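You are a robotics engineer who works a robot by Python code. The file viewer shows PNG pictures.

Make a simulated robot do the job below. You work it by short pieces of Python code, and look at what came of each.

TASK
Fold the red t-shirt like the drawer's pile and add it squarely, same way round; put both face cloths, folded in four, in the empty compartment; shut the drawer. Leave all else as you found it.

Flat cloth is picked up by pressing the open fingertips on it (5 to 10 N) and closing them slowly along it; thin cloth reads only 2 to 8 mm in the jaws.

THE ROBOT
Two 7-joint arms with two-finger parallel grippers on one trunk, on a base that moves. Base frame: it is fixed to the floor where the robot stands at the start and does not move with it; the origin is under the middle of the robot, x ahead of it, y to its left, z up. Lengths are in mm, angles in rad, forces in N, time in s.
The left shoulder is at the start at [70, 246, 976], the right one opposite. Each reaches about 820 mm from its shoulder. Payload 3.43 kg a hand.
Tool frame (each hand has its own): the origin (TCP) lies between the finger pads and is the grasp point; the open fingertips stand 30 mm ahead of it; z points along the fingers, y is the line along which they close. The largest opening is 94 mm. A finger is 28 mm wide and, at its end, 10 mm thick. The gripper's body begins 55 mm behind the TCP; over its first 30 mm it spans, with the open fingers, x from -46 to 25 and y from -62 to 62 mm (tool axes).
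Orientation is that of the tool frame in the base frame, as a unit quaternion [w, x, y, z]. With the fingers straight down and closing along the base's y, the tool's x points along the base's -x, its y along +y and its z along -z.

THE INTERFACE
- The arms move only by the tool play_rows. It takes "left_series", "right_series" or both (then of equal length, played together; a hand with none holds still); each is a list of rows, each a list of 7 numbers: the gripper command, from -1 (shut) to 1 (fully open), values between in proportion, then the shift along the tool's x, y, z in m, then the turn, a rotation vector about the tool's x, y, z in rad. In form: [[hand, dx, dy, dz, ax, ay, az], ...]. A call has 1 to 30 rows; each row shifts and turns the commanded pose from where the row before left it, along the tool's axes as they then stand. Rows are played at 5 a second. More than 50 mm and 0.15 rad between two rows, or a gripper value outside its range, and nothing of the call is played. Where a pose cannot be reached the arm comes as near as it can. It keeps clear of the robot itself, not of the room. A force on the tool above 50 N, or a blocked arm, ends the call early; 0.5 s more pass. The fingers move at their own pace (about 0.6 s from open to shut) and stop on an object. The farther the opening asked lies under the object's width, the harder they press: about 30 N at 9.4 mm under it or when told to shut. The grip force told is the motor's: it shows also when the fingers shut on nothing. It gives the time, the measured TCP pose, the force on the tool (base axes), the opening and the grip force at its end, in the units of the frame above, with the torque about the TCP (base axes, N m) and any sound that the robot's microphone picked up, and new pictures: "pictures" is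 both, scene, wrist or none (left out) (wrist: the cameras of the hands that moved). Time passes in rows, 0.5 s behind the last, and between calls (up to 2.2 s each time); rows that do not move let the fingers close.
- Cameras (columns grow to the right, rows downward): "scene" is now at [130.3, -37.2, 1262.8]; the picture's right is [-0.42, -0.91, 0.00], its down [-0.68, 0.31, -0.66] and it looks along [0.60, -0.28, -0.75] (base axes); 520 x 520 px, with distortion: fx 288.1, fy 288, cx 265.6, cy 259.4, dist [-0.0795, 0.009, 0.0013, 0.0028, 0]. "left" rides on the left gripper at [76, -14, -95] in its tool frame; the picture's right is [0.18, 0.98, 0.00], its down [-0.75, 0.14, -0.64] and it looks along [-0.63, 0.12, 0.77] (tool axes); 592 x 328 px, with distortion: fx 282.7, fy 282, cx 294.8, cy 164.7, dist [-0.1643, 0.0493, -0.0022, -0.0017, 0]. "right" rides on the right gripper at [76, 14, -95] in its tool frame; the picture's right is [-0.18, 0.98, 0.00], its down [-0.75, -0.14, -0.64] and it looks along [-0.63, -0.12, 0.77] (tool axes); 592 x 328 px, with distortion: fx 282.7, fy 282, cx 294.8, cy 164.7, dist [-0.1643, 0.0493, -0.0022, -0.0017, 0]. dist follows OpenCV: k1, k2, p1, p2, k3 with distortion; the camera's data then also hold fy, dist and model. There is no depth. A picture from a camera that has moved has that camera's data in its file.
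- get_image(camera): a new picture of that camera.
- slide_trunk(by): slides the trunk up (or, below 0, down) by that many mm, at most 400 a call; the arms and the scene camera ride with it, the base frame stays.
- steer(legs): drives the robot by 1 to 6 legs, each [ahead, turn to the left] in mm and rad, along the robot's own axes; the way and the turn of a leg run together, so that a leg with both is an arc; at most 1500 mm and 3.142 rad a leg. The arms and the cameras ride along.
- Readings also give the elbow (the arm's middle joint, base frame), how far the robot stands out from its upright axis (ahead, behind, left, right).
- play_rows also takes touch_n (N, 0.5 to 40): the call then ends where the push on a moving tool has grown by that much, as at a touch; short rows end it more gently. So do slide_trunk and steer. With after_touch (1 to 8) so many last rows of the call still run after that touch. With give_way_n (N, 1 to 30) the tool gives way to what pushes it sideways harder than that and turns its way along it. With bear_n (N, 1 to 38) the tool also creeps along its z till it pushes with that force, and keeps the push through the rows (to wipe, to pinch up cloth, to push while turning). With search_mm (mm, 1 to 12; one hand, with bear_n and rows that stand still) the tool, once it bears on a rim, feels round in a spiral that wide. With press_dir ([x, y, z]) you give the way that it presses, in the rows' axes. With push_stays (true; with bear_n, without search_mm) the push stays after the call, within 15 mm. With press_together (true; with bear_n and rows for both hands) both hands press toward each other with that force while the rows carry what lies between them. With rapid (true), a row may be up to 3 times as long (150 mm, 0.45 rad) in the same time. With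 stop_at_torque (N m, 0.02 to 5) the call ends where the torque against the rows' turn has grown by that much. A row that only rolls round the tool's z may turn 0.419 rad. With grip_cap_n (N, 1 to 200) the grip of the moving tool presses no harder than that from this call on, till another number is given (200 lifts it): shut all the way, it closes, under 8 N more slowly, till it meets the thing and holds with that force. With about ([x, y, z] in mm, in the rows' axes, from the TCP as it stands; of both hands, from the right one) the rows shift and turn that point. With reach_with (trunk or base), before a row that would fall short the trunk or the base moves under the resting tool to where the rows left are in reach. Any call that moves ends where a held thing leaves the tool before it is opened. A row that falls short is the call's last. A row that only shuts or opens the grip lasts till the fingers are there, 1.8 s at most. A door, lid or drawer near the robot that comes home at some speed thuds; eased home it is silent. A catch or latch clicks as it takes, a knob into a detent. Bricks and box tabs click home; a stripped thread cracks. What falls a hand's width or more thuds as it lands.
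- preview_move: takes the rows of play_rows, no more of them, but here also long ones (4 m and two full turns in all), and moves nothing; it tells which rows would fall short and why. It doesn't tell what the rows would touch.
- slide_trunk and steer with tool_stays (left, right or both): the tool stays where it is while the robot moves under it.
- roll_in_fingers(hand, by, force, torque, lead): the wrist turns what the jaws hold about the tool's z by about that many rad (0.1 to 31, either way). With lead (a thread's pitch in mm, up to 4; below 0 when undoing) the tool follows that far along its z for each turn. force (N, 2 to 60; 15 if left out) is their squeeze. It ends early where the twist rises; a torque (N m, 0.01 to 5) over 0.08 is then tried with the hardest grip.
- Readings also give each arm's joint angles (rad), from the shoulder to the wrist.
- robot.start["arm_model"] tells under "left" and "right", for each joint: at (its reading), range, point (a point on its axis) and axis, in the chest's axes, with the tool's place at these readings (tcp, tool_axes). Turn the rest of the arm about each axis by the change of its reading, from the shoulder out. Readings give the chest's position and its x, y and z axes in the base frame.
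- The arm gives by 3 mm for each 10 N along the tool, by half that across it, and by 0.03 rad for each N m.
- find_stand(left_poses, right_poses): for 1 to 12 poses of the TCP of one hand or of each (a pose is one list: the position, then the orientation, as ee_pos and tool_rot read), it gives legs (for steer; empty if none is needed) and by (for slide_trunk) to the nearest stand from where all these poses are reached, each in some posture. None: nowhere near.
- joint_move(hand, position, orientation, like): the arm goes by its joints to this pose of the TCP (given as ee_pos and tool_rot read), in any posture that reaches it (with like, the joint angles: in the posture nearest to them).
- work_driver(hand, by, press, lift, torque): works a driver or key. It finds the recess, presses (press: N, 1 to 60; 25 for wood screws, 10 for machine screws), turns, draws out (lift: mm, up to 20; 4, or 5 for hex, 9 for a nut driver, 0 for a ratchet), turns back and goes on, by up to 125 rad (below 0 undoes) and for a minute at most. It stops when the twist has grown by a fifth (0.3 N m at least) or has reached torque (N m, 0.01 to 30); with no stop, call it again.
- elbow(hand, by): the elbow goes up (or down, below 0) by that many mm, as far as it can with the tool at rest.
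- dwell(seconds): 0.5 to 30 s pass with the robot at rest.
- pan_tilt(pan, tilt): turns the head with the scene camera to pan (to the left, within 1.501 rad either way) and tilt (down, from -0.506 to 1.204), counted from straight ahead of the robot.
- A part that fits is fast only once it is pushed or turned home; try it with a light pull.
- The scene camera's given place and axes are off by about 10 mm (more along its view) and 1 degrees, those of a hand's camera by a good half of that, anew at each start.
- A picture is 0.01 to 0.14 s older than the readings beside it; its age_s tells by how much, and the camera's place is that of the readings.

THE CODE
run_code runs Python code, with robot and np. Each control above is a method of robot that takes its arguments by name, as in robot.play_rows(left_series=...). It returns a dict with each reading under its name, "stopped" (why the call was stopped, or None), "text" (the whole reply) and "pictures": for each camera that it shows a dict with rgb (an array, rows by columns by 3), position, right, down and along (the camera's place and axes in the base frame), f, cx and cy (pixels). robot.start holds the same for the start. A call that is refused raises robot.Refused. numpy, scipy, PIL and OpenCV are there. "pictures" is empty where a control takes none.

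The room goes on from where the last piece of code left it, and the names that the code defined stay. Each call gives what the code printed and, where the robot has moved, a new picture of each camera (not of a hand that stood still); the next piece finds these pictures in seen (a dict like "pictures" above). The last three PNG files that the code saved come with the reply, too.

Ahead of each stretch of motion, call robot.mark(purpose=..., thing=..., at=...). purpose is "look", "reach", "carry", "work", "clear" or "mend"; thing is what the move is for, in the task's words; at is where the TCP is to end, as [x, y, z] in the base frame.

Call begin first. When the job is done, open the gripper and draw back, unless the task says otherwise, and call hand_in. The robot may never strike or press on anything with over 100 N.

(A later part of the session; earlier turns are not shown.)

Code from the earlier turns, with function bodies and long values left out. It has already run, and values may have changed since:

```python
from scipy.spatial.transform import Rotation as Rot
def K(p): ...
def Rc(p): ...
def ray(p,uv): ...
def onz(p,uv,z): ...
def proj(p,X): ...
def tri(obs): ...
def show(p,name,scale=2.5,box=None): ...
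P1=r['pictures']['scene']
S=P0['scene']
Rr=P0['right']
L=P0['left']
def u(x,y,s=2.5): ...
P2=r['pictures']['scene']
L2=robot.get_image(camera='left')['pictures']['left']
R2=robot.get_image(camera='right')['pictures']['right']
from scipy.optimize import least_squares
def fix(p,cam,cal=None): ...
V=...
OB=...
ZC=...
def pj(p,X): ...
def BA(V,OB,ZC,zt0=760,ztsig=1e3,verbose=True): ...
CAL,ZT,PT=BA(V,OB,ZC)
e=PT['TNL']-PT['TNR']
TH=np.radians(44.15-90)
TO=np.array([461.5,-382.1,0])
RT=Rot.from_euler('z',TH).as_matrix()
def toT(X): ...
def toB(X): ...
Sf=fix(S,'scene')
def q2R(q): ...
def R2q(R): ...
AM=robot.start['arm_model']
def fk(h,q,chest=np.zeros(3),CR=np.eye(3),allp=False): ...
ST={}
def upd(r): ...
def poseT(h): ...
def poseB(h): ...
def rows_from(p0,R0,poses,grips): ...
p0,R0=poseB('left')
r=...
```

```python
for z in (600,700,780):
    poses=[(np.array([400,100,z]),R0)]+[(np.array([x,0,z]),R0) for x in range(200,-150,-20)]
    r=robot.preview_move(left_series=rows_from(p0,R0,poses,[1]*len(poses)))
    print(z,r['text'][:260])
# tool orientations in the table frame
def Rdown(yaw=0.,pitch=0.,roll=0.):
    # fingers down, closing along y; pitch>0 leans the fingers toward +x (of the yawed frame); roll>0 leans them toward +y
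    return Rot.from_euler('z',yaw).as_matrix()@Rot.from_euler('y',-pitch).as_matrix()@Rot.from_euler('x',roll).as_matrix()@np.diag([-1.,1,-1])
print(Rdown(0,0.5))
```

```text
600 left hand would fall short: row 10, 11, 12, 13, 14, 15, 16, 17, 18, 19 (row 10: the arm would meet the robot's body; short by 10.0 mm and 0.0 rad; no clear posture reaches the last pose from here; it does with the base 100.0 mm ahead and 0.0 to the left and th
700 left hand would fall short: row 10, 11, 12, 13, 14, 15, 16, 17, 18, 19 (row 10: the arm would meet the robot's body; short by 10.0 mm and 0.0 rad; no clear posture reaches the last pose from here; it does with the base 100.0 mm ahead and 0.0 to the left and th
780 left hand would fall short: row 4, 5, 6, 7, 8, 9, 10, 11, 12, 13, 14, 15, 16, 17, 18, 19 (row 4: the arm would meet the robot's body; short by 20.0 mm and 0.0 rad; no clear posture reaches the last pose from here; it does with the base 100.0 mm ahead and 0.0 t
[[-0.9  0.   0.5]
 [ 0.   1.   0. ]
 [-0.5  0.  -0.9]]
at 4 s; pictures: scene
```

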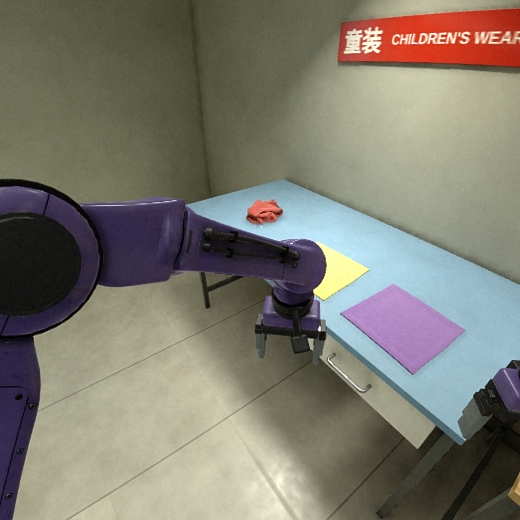

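```python
from scipy.spatial.transform import Slerp
from scipy.ndimage import gaussian_filter1d
def robT():
    x,y,h=ST['robot x, y, heading']; p=toT([x,y,0]); return p[0],p[1],np.degrees(h-TH)
def plan(W,v=42,w=0.12,blend=0.6,start=None,ease=2.0):
    # W: {hand:[(pT,RT,grip),...]} same count for both; returns {hand:[(p,R,g)...]} per row, table frame
    hs=list(W); n=len(W[hs[0]]); Q={}
    for h in hs:
        p0,R0=(start[h][:2] if start else poseT(h)); g0=start[h][2] if start else GR[h]
        q=[(np.array(p0,float),R0,g0)]
        for p,R,g in W[h]:
            q.append((q[-1][0] if p is None else np.array(p,float),q[-1][1] if R is None else R,q[-1][2] if g is None else g))
        Q[h]=q
    vs=np.broadcast_to(v,n)
    d=[max(0.3,max(max(np.linalg.norm(Q[h][i+1][0]-Q[h][i][0])/vs[i],Rot.from_matrix(Q[h][i][1].T@Q[h][i+1][1]).magnitude()/w) for h in hs)) for i in range(n)]
    s=np.r_[0,np.cumsum(d)]; T=s[-1]; e=min(ease,T); N=int(np.ceil(T+e))
    tt=np.linspace(0,T+e,2001); vel=np.minimum(1,np.minimum(tt,T+e-tt)/max(e,1e-6)); ss=np.cumsum(vel); ss=ss/ss[-1]*T
    sr=np.interp(np.arange(1,N+1)/N*(T+e),tt,ss); sr[-1]=T
    sd=np.linspace(0,T,int(T*20)+2); out={}
    for h in hs:
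        P=np.array([np.interp(sd,s,[q[0][k] for q in Q[h]]) for k in range(3)]).T
        if blend>0 and n>1:
            m=len(P)-1; ext=np.vstack([2*P[0]-P[:0:-1],P,2*P[-1]-P[-2::-1]]); P=gaussian_filter1d(ext,blend*20,axis=0,mode='nearest')[m:m+len(P)]
        sl=Slerp(s,Rot.from_matrix([q[1] for q in Q[h]]))
        out[h]=[(np.array([np.interp(x,sd,P[:,k]) for k in range(3)]),sl(min(x,T)).as_matrix(),float(np.interp(x,s,[q[2] for q in Q[h]]))) for x in sr]
        out[h][-1]=Q[h][-1]
    return out
GR={'left':1.,'right':1.}
def torows(pl):
    o={}
    for h in pl:
        p0,R0=poseT(h); o[h+'_series']=rows_from(p0,R0,[(p,R) for p,R,g in pl[h]],[np.clip(g,-1,1) for p,R,g in pl[h]])
    return o
def prev(pl):
    o=torows(pl); n=len(next(iter(o.values())))
    if n>30:
        idx=np.unique(np.linspace(0,n-1,30).round().astype(int)); o=torows({h:[pl[h][i] for i in idx] for h in pl})
    t=robot.preview_move(**o)['text']; print(n,'rows:',t[:700]); return t.startswith('every')
def brief(r=None):
    for h in('left','right'):
        p,R=poseT(h); print(h,p,'z',(R[:,2]).round(2).tolist(),'y',R[:,1].round(2).tolist(),'F',RT.T@np.array(ST[h+'_contact_force']),'gap',ST[h+'_finger_gap'],'gf',ST[h+'_grip_force'],'q',np.round(ST[h+'_joint angles'],2).tolist())
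    print('t',ST['t'],'robot',np.round(robT(),1),'chest z',ST['chest position'][2],'stopped',ST.get('stopped'))
    if r is not None:
        ex=[l for l in r['text'].split('\n') if not l.startswith(('t:','left_ee','right_ee','left_tool','right_tool','left_contact_force:','right_contact_force:','left_wrist','right_wrist','left_finger','right_finger','left_grip','right_grip','left_joint','right_joint','left_elbow','right_elbow','trunk travel','robot x','stands out','chest','head pan'))]
        if ex: print('>>',ex)
def run(pl,quiet=False,**kw):
    o=torows(pl); n=len(next(iter(o.values()))); k=int(np.ceil(n/30)); b=np.linspace(0,n,k+1).round().astype(int)
    for i in range(k):
        r=upd(robot.play_rows(**{key:val[b[i]:b[i+1]] for key,val in o.items()},**kw))
        for h in pl: GR[h]=pl[h][b[i+1]-1][2]
        if r['stopped']: break
    if not quiet: brief(r)
    return r
def mark(purpose,thing,pT): robot.mark(purpose=purpose,thing=thing,at=[float(x) for x in toB(pT)])
def cam(c):
    p=robot.get_image(camera=c)['pictures'][c]; return camT(p,c)
def camT(p,c):
    q=fix(p,c); q['raw']=p; q['cam']=c; q['position']=toT(q['position'])
    for k in('right','down','along'): q[k]=RT.T@q[k]
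    return q
def gap2g(mm): return mm/47.-1
mark('reach','drawer',[-25,311,702])
r=upd(robot.steer(legs=[[0,np.radians(49)]])); brief(r)
r=upd(robot.pan_tilt(pan=-0.85,tilt=0.85)); A1=camT(r['pictures']['scene'],'scene'); show(A1,'a.png')
```

```text
left [-649.6  425.  1023.8] z [-0.0, 0.0, -1.0] y [-1.0, -0.07, 0.0] F [-0.3  0.1  0.1] gap 94.0 gf 0.1 q [2.52, -0.11, 0.56, 1.58, 0.04, -1.16, 1.0]
right [-304.8  332.3 1033.5] z [0.0, 0.0, -1.0] y [-1.0, -0.07, -0.0] F [ 0.2  0.1 -0.2] gap 94.0 gf 0.1 q [2.96, -0.28, -0.34, 2.27, 0.7, -0.98, -0.35]
t 7.0 robot [-596.   -66.1   94.3] chest z 1155.4 stopped None
at 9 s; pictures: scene, right, left, a.png
```

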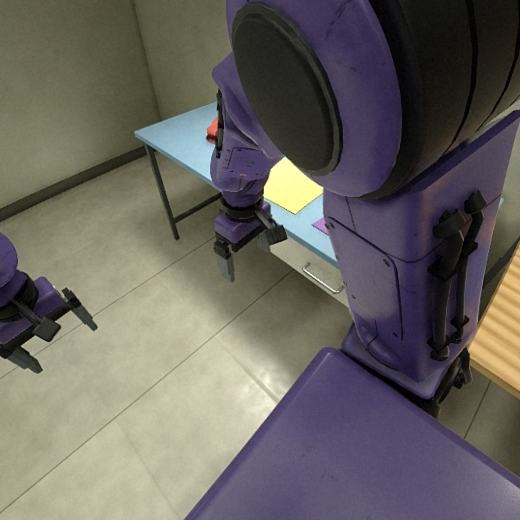

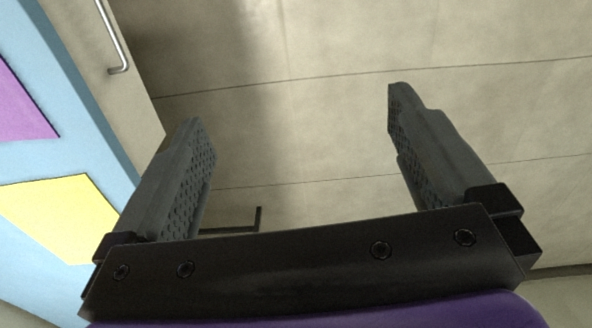

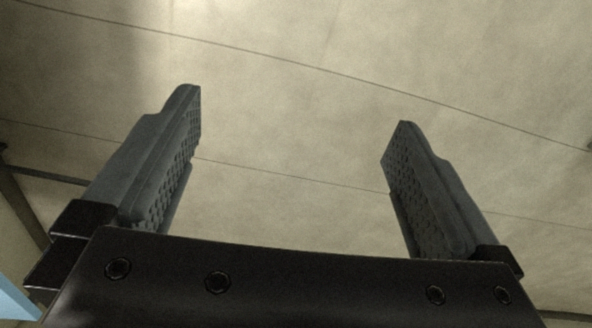

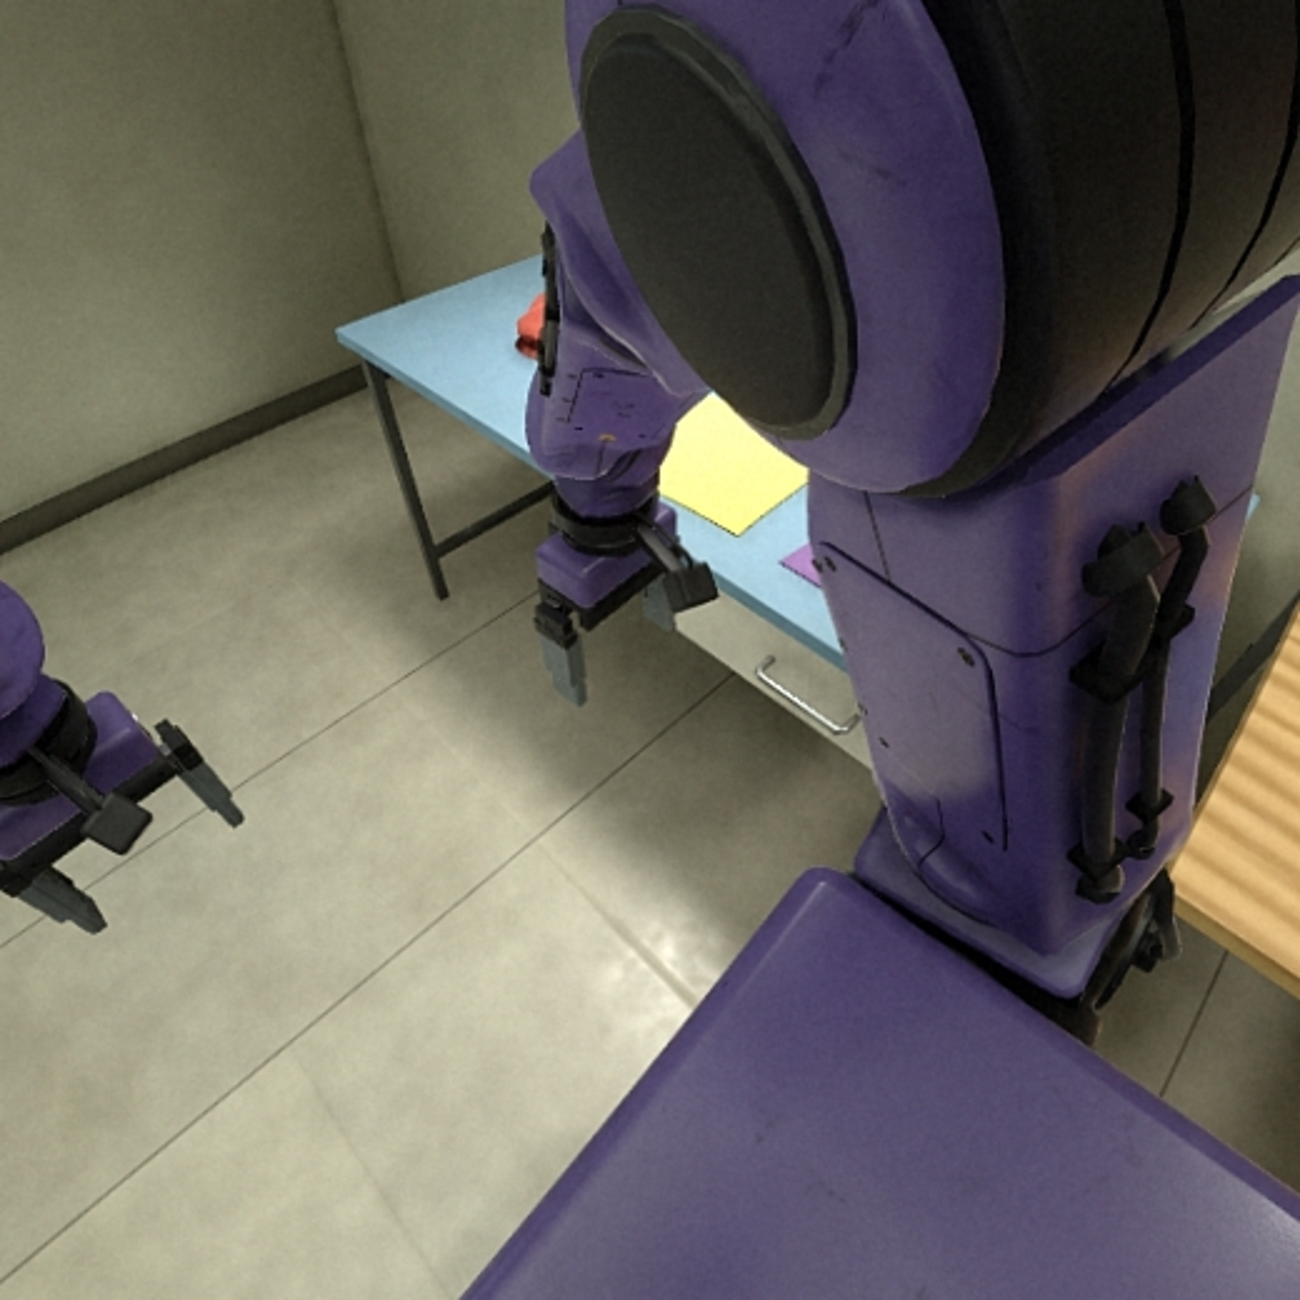

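```python
RA1=cam('right')
def Rhandle(a):
    c,s=np.cos(a),np.sin(a); return np.array([[0,-1,0],[-s,0,-c],[c,0,-s]]).T
RH=Rhandle(np.radians(28))
pl=plan({'right':[([-115,311,752],RH,gap2g(46))]})
ok=prev(plan({'right':[([-115,311,752],RH,gap2g(46)),([-38,311,708],None,None),([-430,311,708],None,None)]}))
if ok:
    mark('reach','drawer',[-115,311,752]); run(pl)
    RA2=cam('right'); A2=cam('scene'); show(RA2,'a.png',2); show(A2,'b.png')
```

```text
23 rows: every row is in reach
left [-649.6  424.8 1024. ] z [0.0, 0.0, -1.0] y [-1.0, -0.07, -0.0] F [0.1 0.  0.1] gap 94.0 gf 0.2 q [2.52, -0.11, 0.56, 1.58, 0.04, -1.16, 0.99]
right [-115.4  310.7  751.8] z [0.88, 0.0, -0.47] y [-0.47, -0.0, -0.88] F [-1.7 -0.   2.3] gap 47.1 gf 0.0 q [1.65, -0.18, -0.39, 1.82, -1.27, -0.77, 1.89]
t 13.0 robot [-596.   -66.1   94.2] chest z 1155.9 stopped None
>> ["right joints allow a turn about the tool's z of: [1.222, -4.887]"]
at 13 s; pictures: scene, right, a.png, b.png
```

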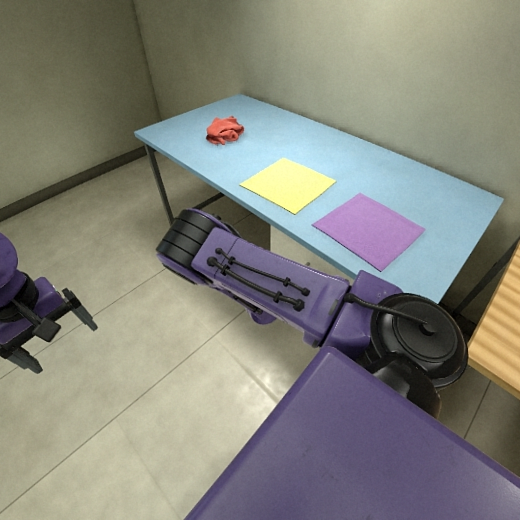

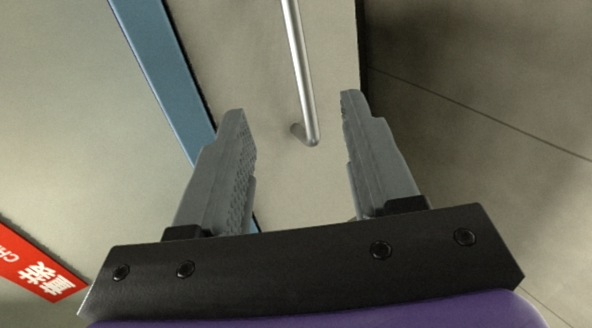

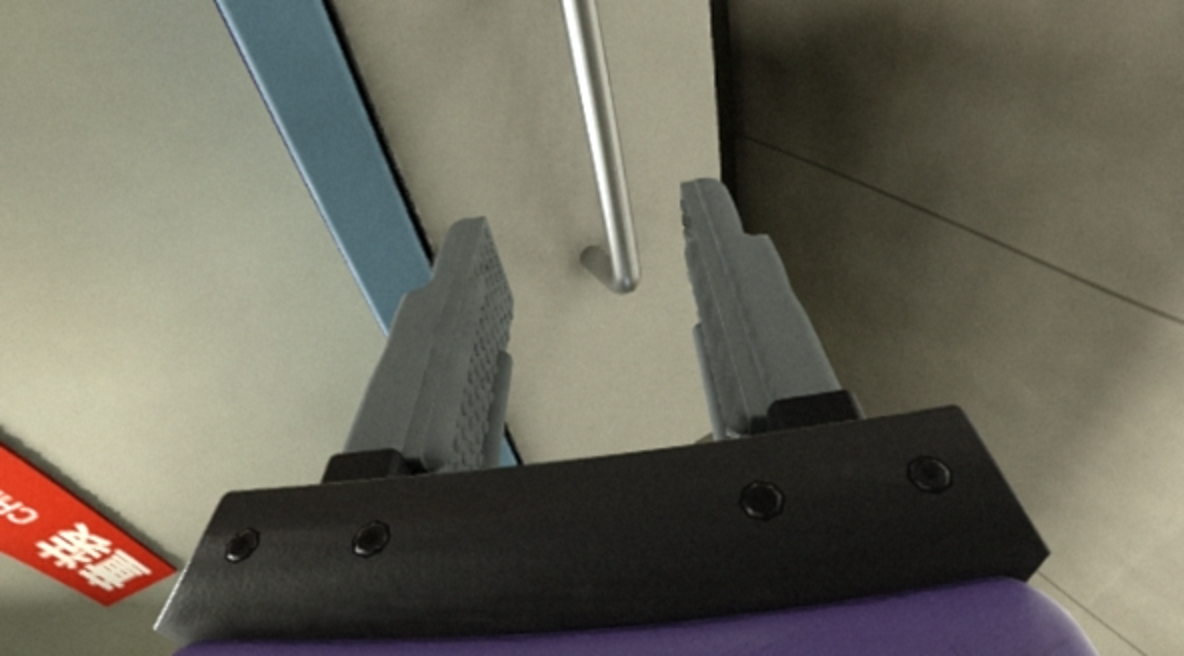

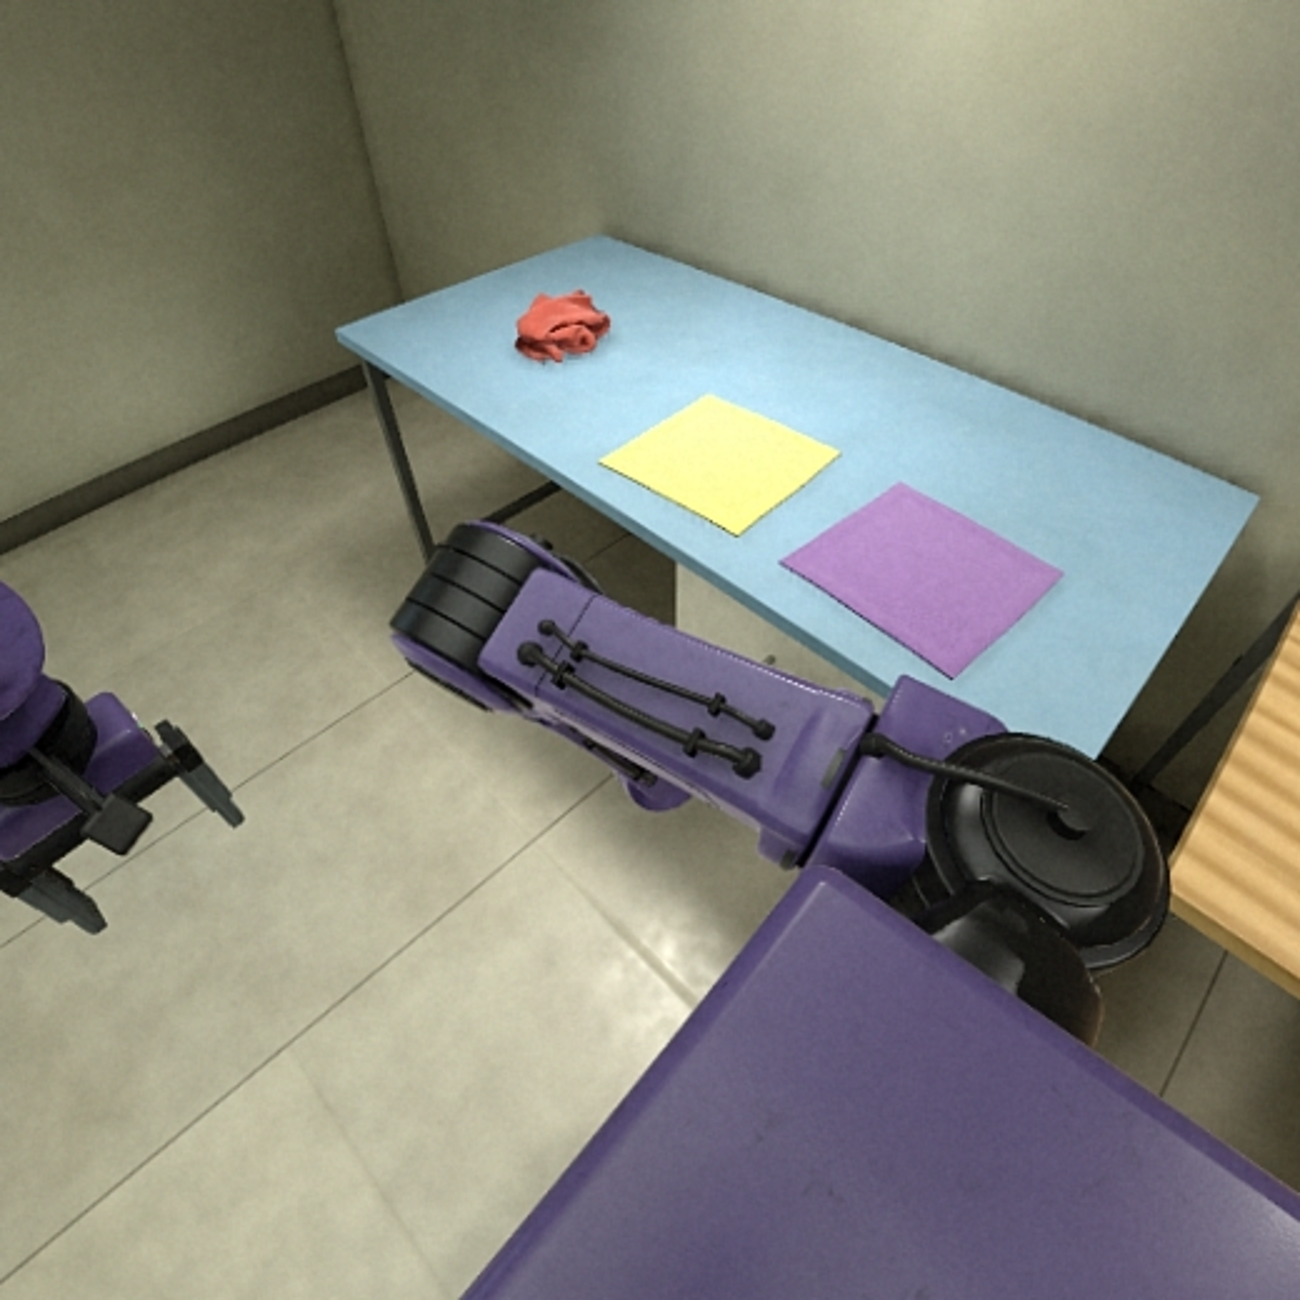

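```python
V.update({'A2':(A2['raw'],'scene',2.5),'RA1':(RA1['raw'],'right',1),'RA2':(RA2['raw'],'right',2)})
for n,uv in dict(PNR=(953,679),PNL=(779,563),PFL=(900,482),PFR=(1064,574),YNR=(738,536),YFR=(841,454),YFL=(709,393),YNL=(598,462),TFL=(602,234),TNL=(335,331)).items(): OB[n]['A2']=uv
OB['TFR']={'A2':(1260,497)}; ZC['TFR']=('t',0)
OB['HL'].update(RA2=(592,258),RA1=(110,71)); OB['PNL']['RA1']=(59,137); OB['YNR']['RA1']=(85,173); OB['DBL']['RA1']=(166,134)
CAL,ZT,PT=BA(V,OB,ZC,798)
for n in PT: print(n,toT(PT[n]))
RA1=camT(RA1['raw'],'right');RA2=camT(RA2['raw'],'right')
def barline(views):
    A=[];b=[]
    for p,uv in views:
        d=ray(p,uv)[0]; n=np.array([d[2],-d[0]]); n/=np.linalg.norm(n); A.append(n); b.append(n@p['position'][[0,2]])
    return np.linalg.lstsq(np.array(A),np.array(b),rcond=None)[0]
show(RA1,'a.png',5,(0,0,220,200))
print(barline([(RA2,u(578,0,2)),(RA2,u(622,255,2)),(RA1,(101,2)),(RA1,(124,60))]))
```

```text
scene [-0.27, 0.43, 0.57] [  2.3   6.5 -11.3]
left [-0.12, 0.54, 0.15] [-3.  -2.6 10. ]
right [-0.21, 0.12, 0.48] [-0.1  1.9  0.9]
zt 797.2206754357443
PNR [ 619.2 -308.4  800.8] {'S': [-0.3, 0.2], 'P1': [0.0, -0.1], 'P2': [0.0, 0.0], 'L2': [0.1, 0.1], 'R2': [-0.4, -0.2], 'A2': [-0.0, 0.0]}
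PNL [ 821.7 -131.5  800.3] {'S': [-0.4, 0.2], 'P1': [0.2, 0.3], 'P2': [-0.1, -0.2], 'A2': [0.2, -0.1], 'RA1': [-0.0, 0.0]}
PFL [1001.2 -337.9  800.3] {'S': [0.3, -0.1], 'P1': [-0.2, 0.5], 'P2': [-0.2, -0.2], 'A2': [0.1, -0.1]}
PFR [ 796.6 -513.9  800.3] {'S': [0.2, 0.2], 'P1': [-0.5, -0.1], 'P2': [0.2, 0.2], 'A2': [0.2, -0.2]}
YNR [877.7 -80.5 800.1] {'S': [-0.5, 0.1], 'P1': [-0.7, 0.1], 'P2': [0.3, 0.2], 'L2': [-0.4, -0.3], 'A2': [-0.1, -0.0], 'RA1': [-0.2, 0.3]}
YFR [1078.  -262.3  800.3] {'S': [-0.2, 0.5], 'P1': [0.0, -0.1], 'P2': [0.1, 0.2], 'A2': [0.2, -0.5]}
YFL [1264.5  -61.5  800.2] {'S': [0.5, -0.1], 'P1': [-0.0, -0.1], 'A2': [-0.6, 0.1]}
YNL [1059.6  119.4  800.2] {'S': [-0.1, -0.1], 'P1': [-0.3, 0.1], 'A2': [0.4, -0.0]}
TFL [2084.4  161.2  797.2] {'S': [-0.2, -0.1], 'P1': [-0.1, 0.2], 'P2': [0.7, 0.1], 'A2': [-0.2, -0.1]}
TNL [1565.8  693.2  797.3] {'P1': [-0.0, 0.5], 'A2': [0.0, -0.3]}
DBR [ 508.5 -348.2  623.2] {'S': [-0.8, -0.3], 'P1': [0.1, 0.4], 'P2': [-0.0, 0.5], 'R': [-0.2, 0.1], 'R2': [0.2, 0.2]}
DBL [867.9   3.3 620.1] {'L': [0.1, -0.0], 'L2': [-0.0, 0.1], 'RA1': [-0.0, -0.1]}
HR [ 637.4 -218.4  700.9] {'S': [0.2, 0.1], 'P1': [-0.2, 0.1], 'P2': [0.4, -0.4], 'L': [0.2, -0.1], 'L2': [-0.4, -0.0], 'R2': [0.3, 0.0]}
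HL [ 735.2 -120.5  701.3] {'S': [0.2, -0.3], 'P1': [-0.6, 0.4], 'P2': [0.8, 0.1], 'RA2': [-0.1, -0.1], 'RA1': [0.3, 0.2]}
TNR [ 460.  -382.9  796.4] {'R': [-0.4, 0.5], 'R2': [1.2, -0.6]}
TNRb [ 458.4 -384.   773.2] {'R': [-0.7, 0.1], 'R2': [0.8, 0.2], 'P2': [-0.7, 0.4]}
legL [1573.2  645.9   -0.4] {'S': [0.7, -0.5], 'P1': [-0.4, 0.1], 'P2': [0.0, 0.3], 'L': [-0.0, 0.0], 'L2': [0.6, 0.2]}
legR [ 491.7 -394.3    1.6] {'S': [0.5, -0.0], 'P1': [-0.4, -0.1], 'P2': [-0.5, -0.2], 'R': [-0.1, -0.3], 'R2': [-0.5, 0.1]}
WC [ 363.7 -448.9  796.5] {'S': [3.9, -0.4], 'R': [0.3, -0.2], 'R2': [0.2, -0.2], 'P2': [5.7, -3.9]}
TFR [ 974.2 -912.7  797.2] {'A2': [-0.0, 0.0]}
PNR [ 57.  164.5 800.8]
PNL [ 71.1 433.  800.3]
PFL [344.2 418.  800.3]
PFR [328.  148.6 800.3]
YNR [ 73.5 508.7 800.1]
YFR [343.4 525.8 800.3]
YFL [329.3 799.5 800.2]
YNL [ 56.7 778.4 800.2]
TFL [ 740.6 1542.9  797.2]
TNL [  -2.3 1541.3  797.3]
DBR [  8.4  57.4 623.2]
DBL [  6.6 560.  620.1]
HR [  5.1 240.2 700.9]
HL [  2.9 378.7 701.3]
TNR [ -0.5  -1.7 796.4]
TNRb [ -0.8  -3.5 773.2]
legL [  36.8 1513.7   -0.4]
legR [29.8 13.2  1.6]
WC [ -20.1 -116.7  796.5]
TFR [737.8  -1.8 797.2]
[-33. 702.]
at 13 s; pictures: a.png
```

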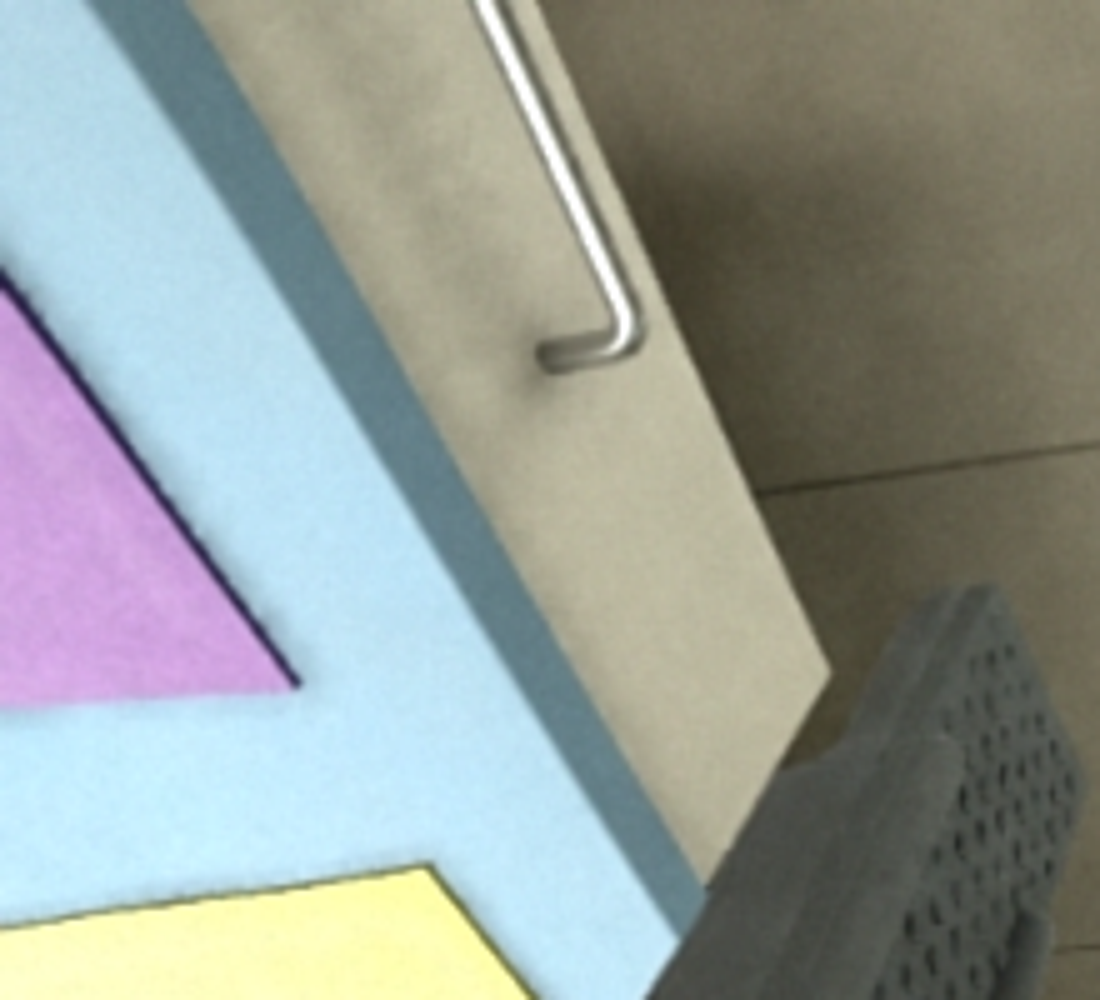

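```python
G=np.array([-42,309.5,706.5])
mark('reach','drawer',G)
run(plan({'right':[(G,RH,gap2g(34))]},v=25),quiet=True)
r=upd(robot.play_rows(right_series=[[-1,0,0,0,0,0,0]])); GR['right']=-1; brief(r)
if 4<ST['right_finger_gap']<16:
    mark('work','drawer',G+[-270,0,0])
    run(plan({'right':[(G+[-270,0,0],RH,-1)]},v=18,ease=4),give_way_n=10)
A3=cam('scene'); show(A3,'a.png')
```

```text
left [-650.1  424.6 1023.9] z [0.0, 0.0, -1.0] y [-1.0, -0.07, -0.0] F [ 0.4  0.2 -0.1] gap 94.0 gf 0.1 q [2.52, -0.11, 0.56, 1.58, 0.04, -1.16, 1.0]
right [-41.9 310.2 706.8] z [0.89, 0.0, -0.46] y [-0.46, -0.0, -0.89] F [-1.7 -0.4  4.2] gap 11.7 gf 30.0 q [1.45, -0.01, -0.48, 1.58, -1.37, -0.7, 1.89]
t 15.0 robot [-596.   -66.1   94.2] chest z 1155.1 stopped None
>> ['left_mean force: [-0.08, -0.14, -0.14]', 'right_mean force: [-1.62, 0.98, 2.92]', "right joints allow a turn about the tool's z of: [1.745, -4.887]"]
left [-648.6  424.9 1023.8] z [-0.0, 0.0, -1.0] y [-1.0, -0.07, 0.0] F [ 0.3 -0.1  0. ] gap 94.0 gf 0.1 q [2.52, -0.11, 0.56, 1.58, 0.04, -1.16, 1.0]
right [-305.1  309.8  707. ] z [0.89, -0.01, -0.46] y [-0.46, -0.0, -0.89] F [11.3  0.2  3.5] gap 11.8 gf 30.3 q [1.59, -0.42, -0.08, 1.61, -0.74, -1.18, 1.86]
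t 19.5 robot [-596.   -66.1   94.2] chest z 1155.1 stopped None
>> ["right joints allow a turn about the tool's z of: [1.047, -5.411]"]
at 20 s; pictures: scene, right, a.png
```

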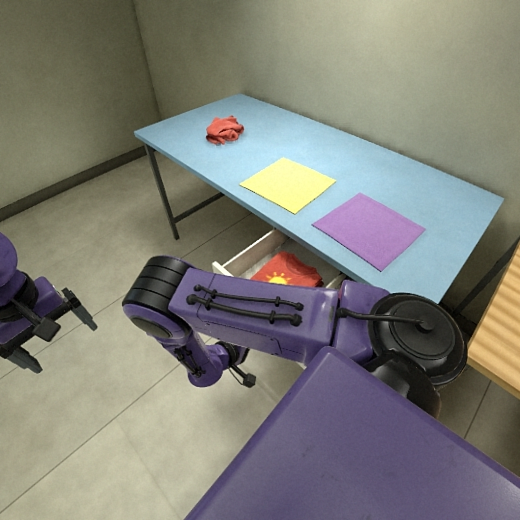

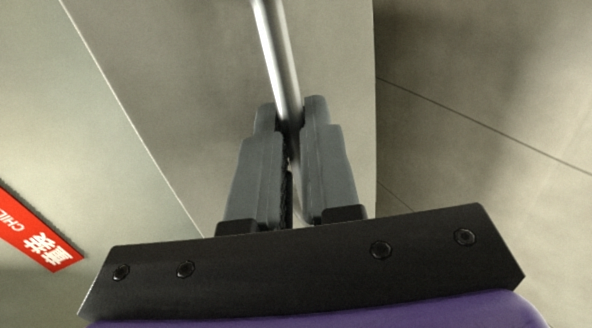

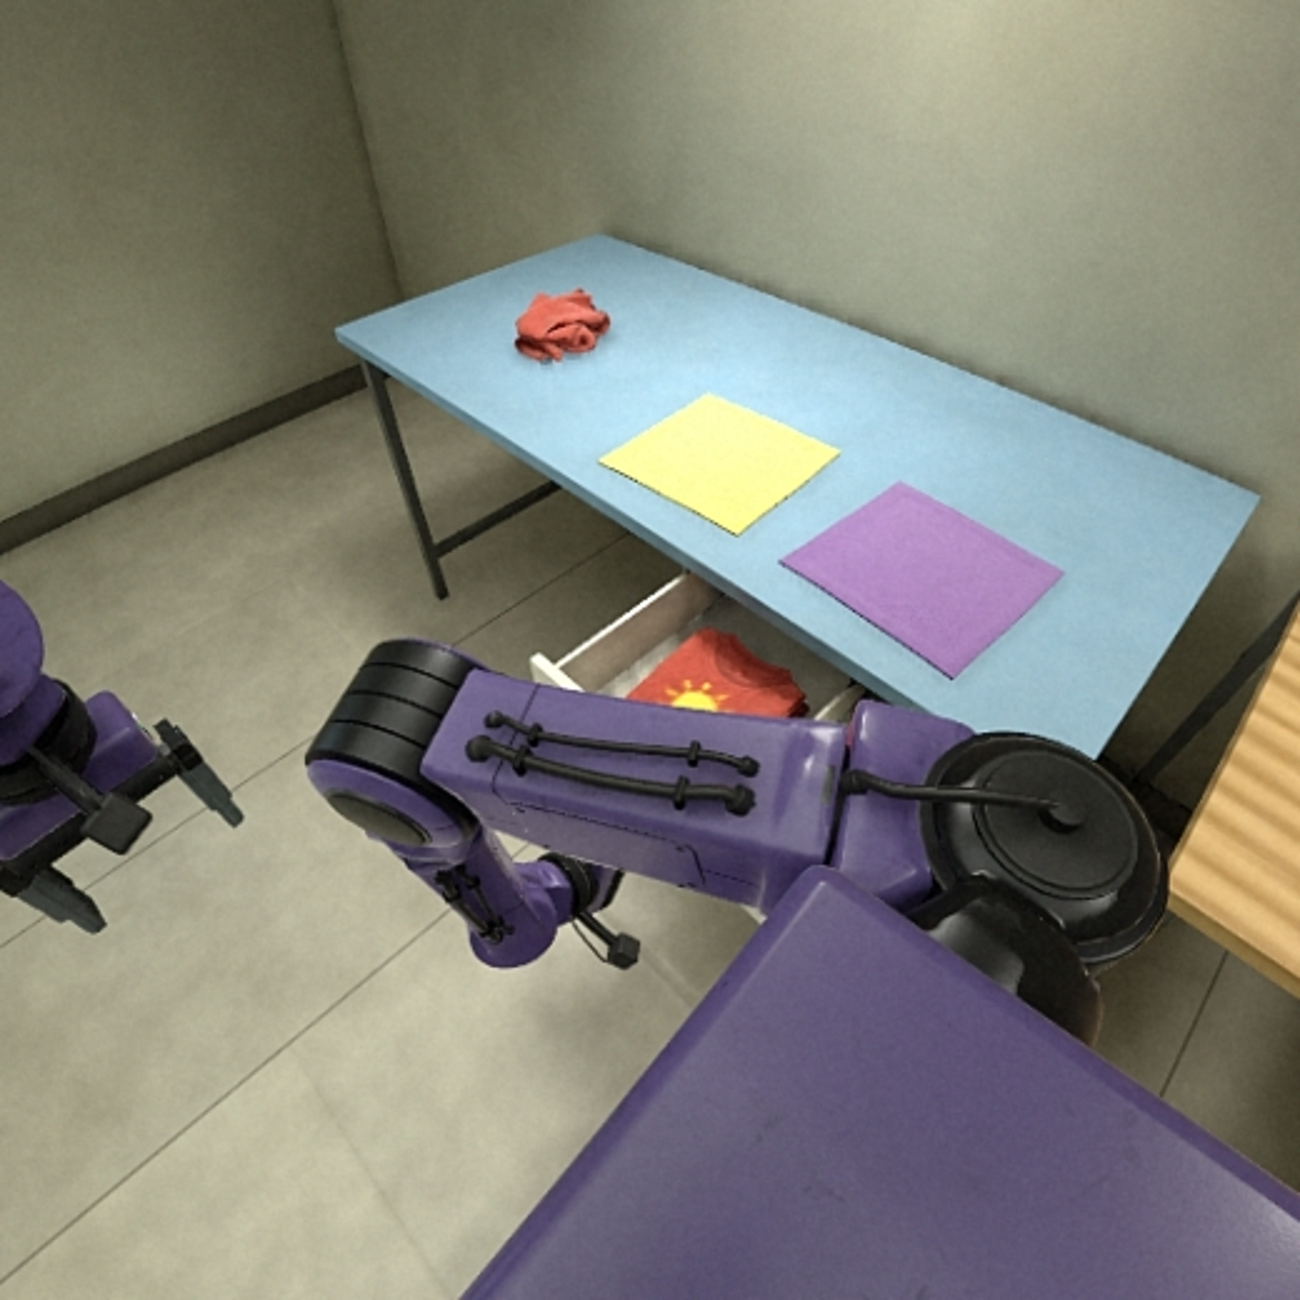

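```python
for z in (650,670,690): print(z,onz(A3,[u(703,627),u(738,636),u(790,672),u(808,705),u(628,698)],z).tolist())
print(onz(A3,[u(556,665),u(690,570),u(812,718),u(855,687)],750))
```

```text
650 [[19.02637166961074, 515.5874482269794, 650.0], [42.26224264411326, 466.21486626300725, 650.0], [42.195482384037064, 368.1221345645207, 650.0], [13.478053545091598, 314.0410105024978, 650.0], [-152.034575897198, 498.5302304969912, 650.0]]
670 [[4.928157278302592, 503.58452097686984, 670.0], [27.580411413500542, 455.4520332734372, 669.9999999999999], [27.515327975094465, 359.8231029145019, 670.0], [-0.48080338934130396, 307.10033786238023, 670.0], [-161.8362416608719, 486.95573046227753, 670.0]]
690 [[-9.170057113005555, 491.58159372676016, 690.0], [12.898580182887827, 444.6892002838671, 690.0], [12.83517356615198, 351.52407126448315, 690.0], [-14.439660323774206, 300.15966522226256, 690.0], [-171.63790742454586, 475.38123042756376, 690.0]]
[[-229.3  543.   750. ]
 [  16.3  543.4  750. ]
 [ -68.3  264.2  750. ]
 [   6.4  254.8  750. ]]
at 20 s; pictures: none, as the robot has not moved
```

```python
p,R=poseT('right'); tgt=p+[-105,0,0]
mark('work','drawer',tgt)
r=run(plan({'right':[(tgt,R,-1)]},v=8),touch_n=14)
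A3=cam('scene'); show(A3,'a.png')
```

```text
left [-648.2  425.1 1024. ] z [-0.0, 0.0, -1.0] y [-1.0, -0.07, 0.0] F [0.1 0.3 0.4] gap 94.0 gf 0.1 q [2.52, -0.11, 0.56, 1.58, 0.04, -1.16, 1.0]
right [-410.7  309.7  707.2] z [0.88, -0.0, -0.47] y [-0.47, -0.0, -0.88] F [11.2  1.4  2.1] gap 11.8 gf 29.8 q [1.47, -0.18, 0.41, 1.42, -0.81, -1.83, 2.19]
t 24.4 robot [-596.   -66.1   94.2] chest z 1155.2 stopped None
>> ["right joints allow a turn about the tool's z of: [0.873, -5.76]"]
at 24 s; pictures: scene, right, a.png
```

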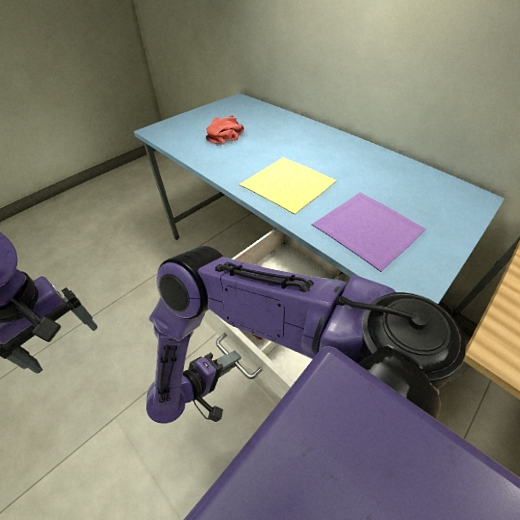

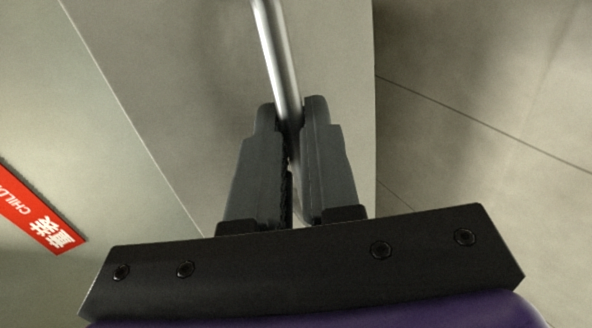

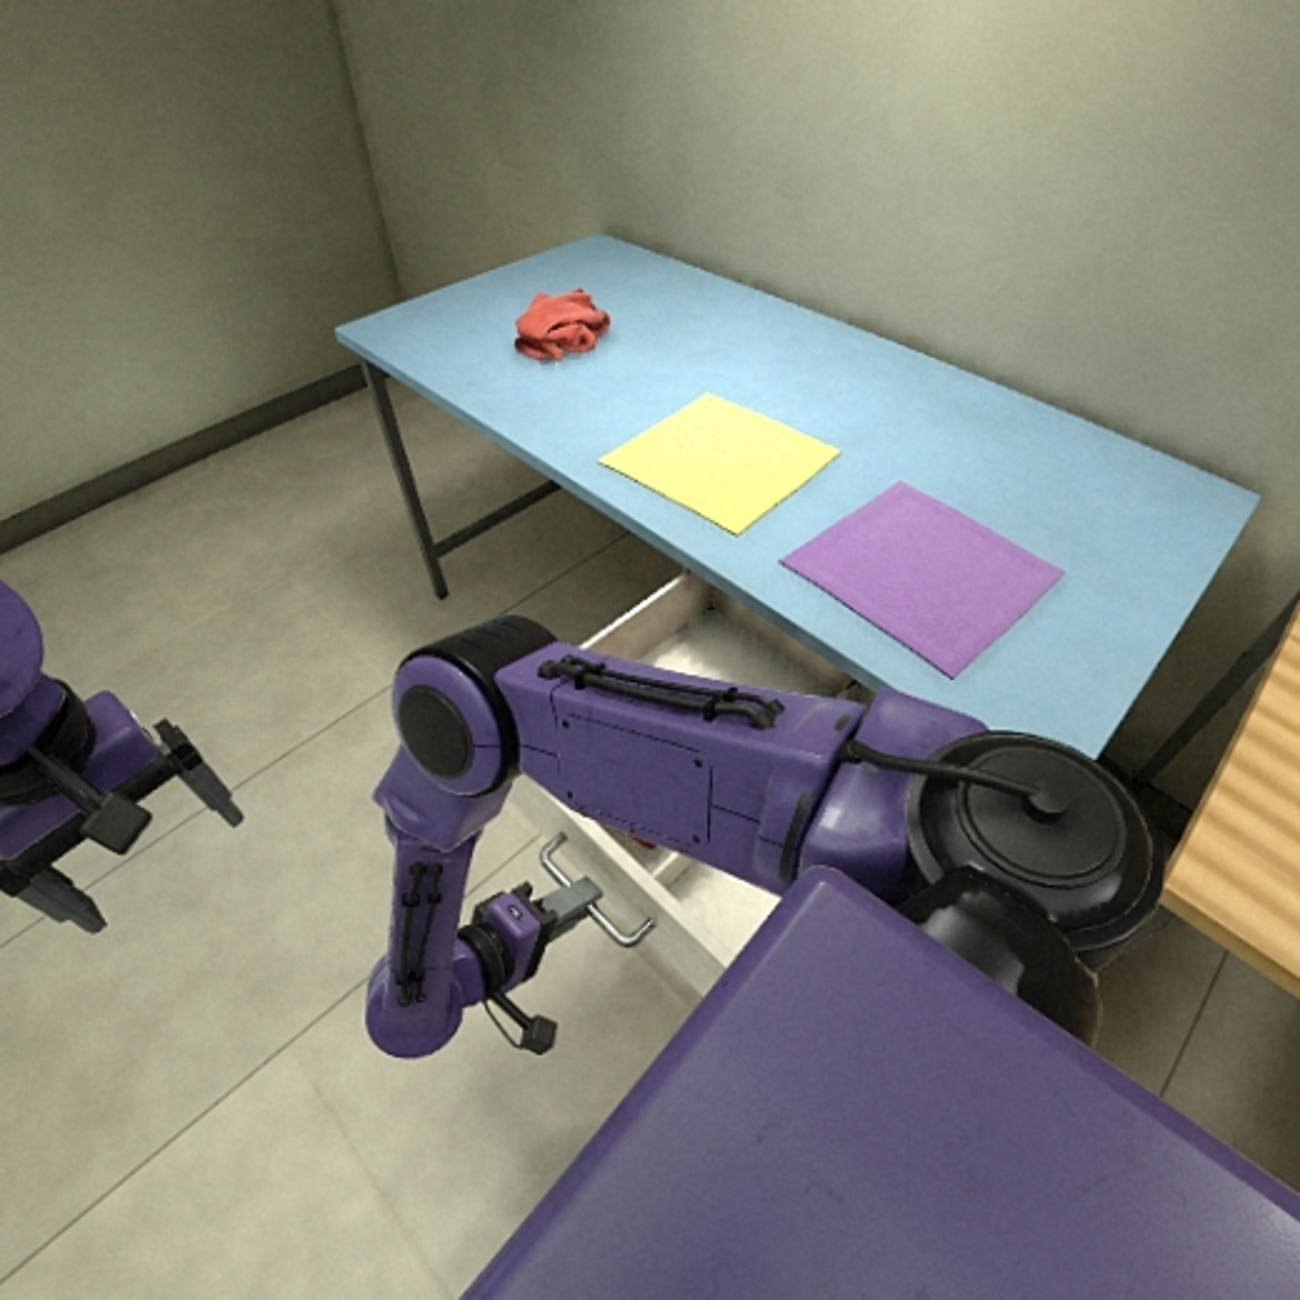

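```python
p,R=poseT('right'); RD=Rhandle(np.pi/2)
mark('clear','drawer',[-215,275,905])
upd(robot.play_rows(right_series=[[gap2g(40),0,0,0,0,0,0]])); GR['right']=gap2g(40)
pl=plan({'right':[(p-55*R[:,2],R,gap2g(40)),([-440,300,860],Rhandle(np.radians(55)),1),([-215,275,905],RD,1)]},v=[25,40,40])
if prev(pl): run(pl)
D1=cam('right'); A4=cam('scene'); show(D1,'a.png',2.5); show(A4,'b.png')
```

```text
14 rows: every row is in reach
left [-650.1  424.9 1023.8] z [0.0, 0.0, -1.0] y [-1.0, -0.07, -0.0] F [-0.4  0.1 -0.2] gap 94.0 gf 0.1 q [2.52, -0.11, 0.56, 1.58, 0.04, -1.16, 1.0]
right [-220.2  273.7  905.6] z [-0.0, 0.01, -1.0] y [-1.0, 0.0, 0.0] F [-0.2 -0.4  0. ] gap 91.7 gf 0.2 q [2.37, 2.11, 0.72, 2.38, -1.17, -2.17, 1.24]
t 29.8 robot [-596.   -66.1   94.2] chest z 1154.9 stopped None
>> ["right joints allow a turn about the tool's z of: [1.745, -4.538]"]
at 30 s; pictures: scene, right, a.png, b.png
```

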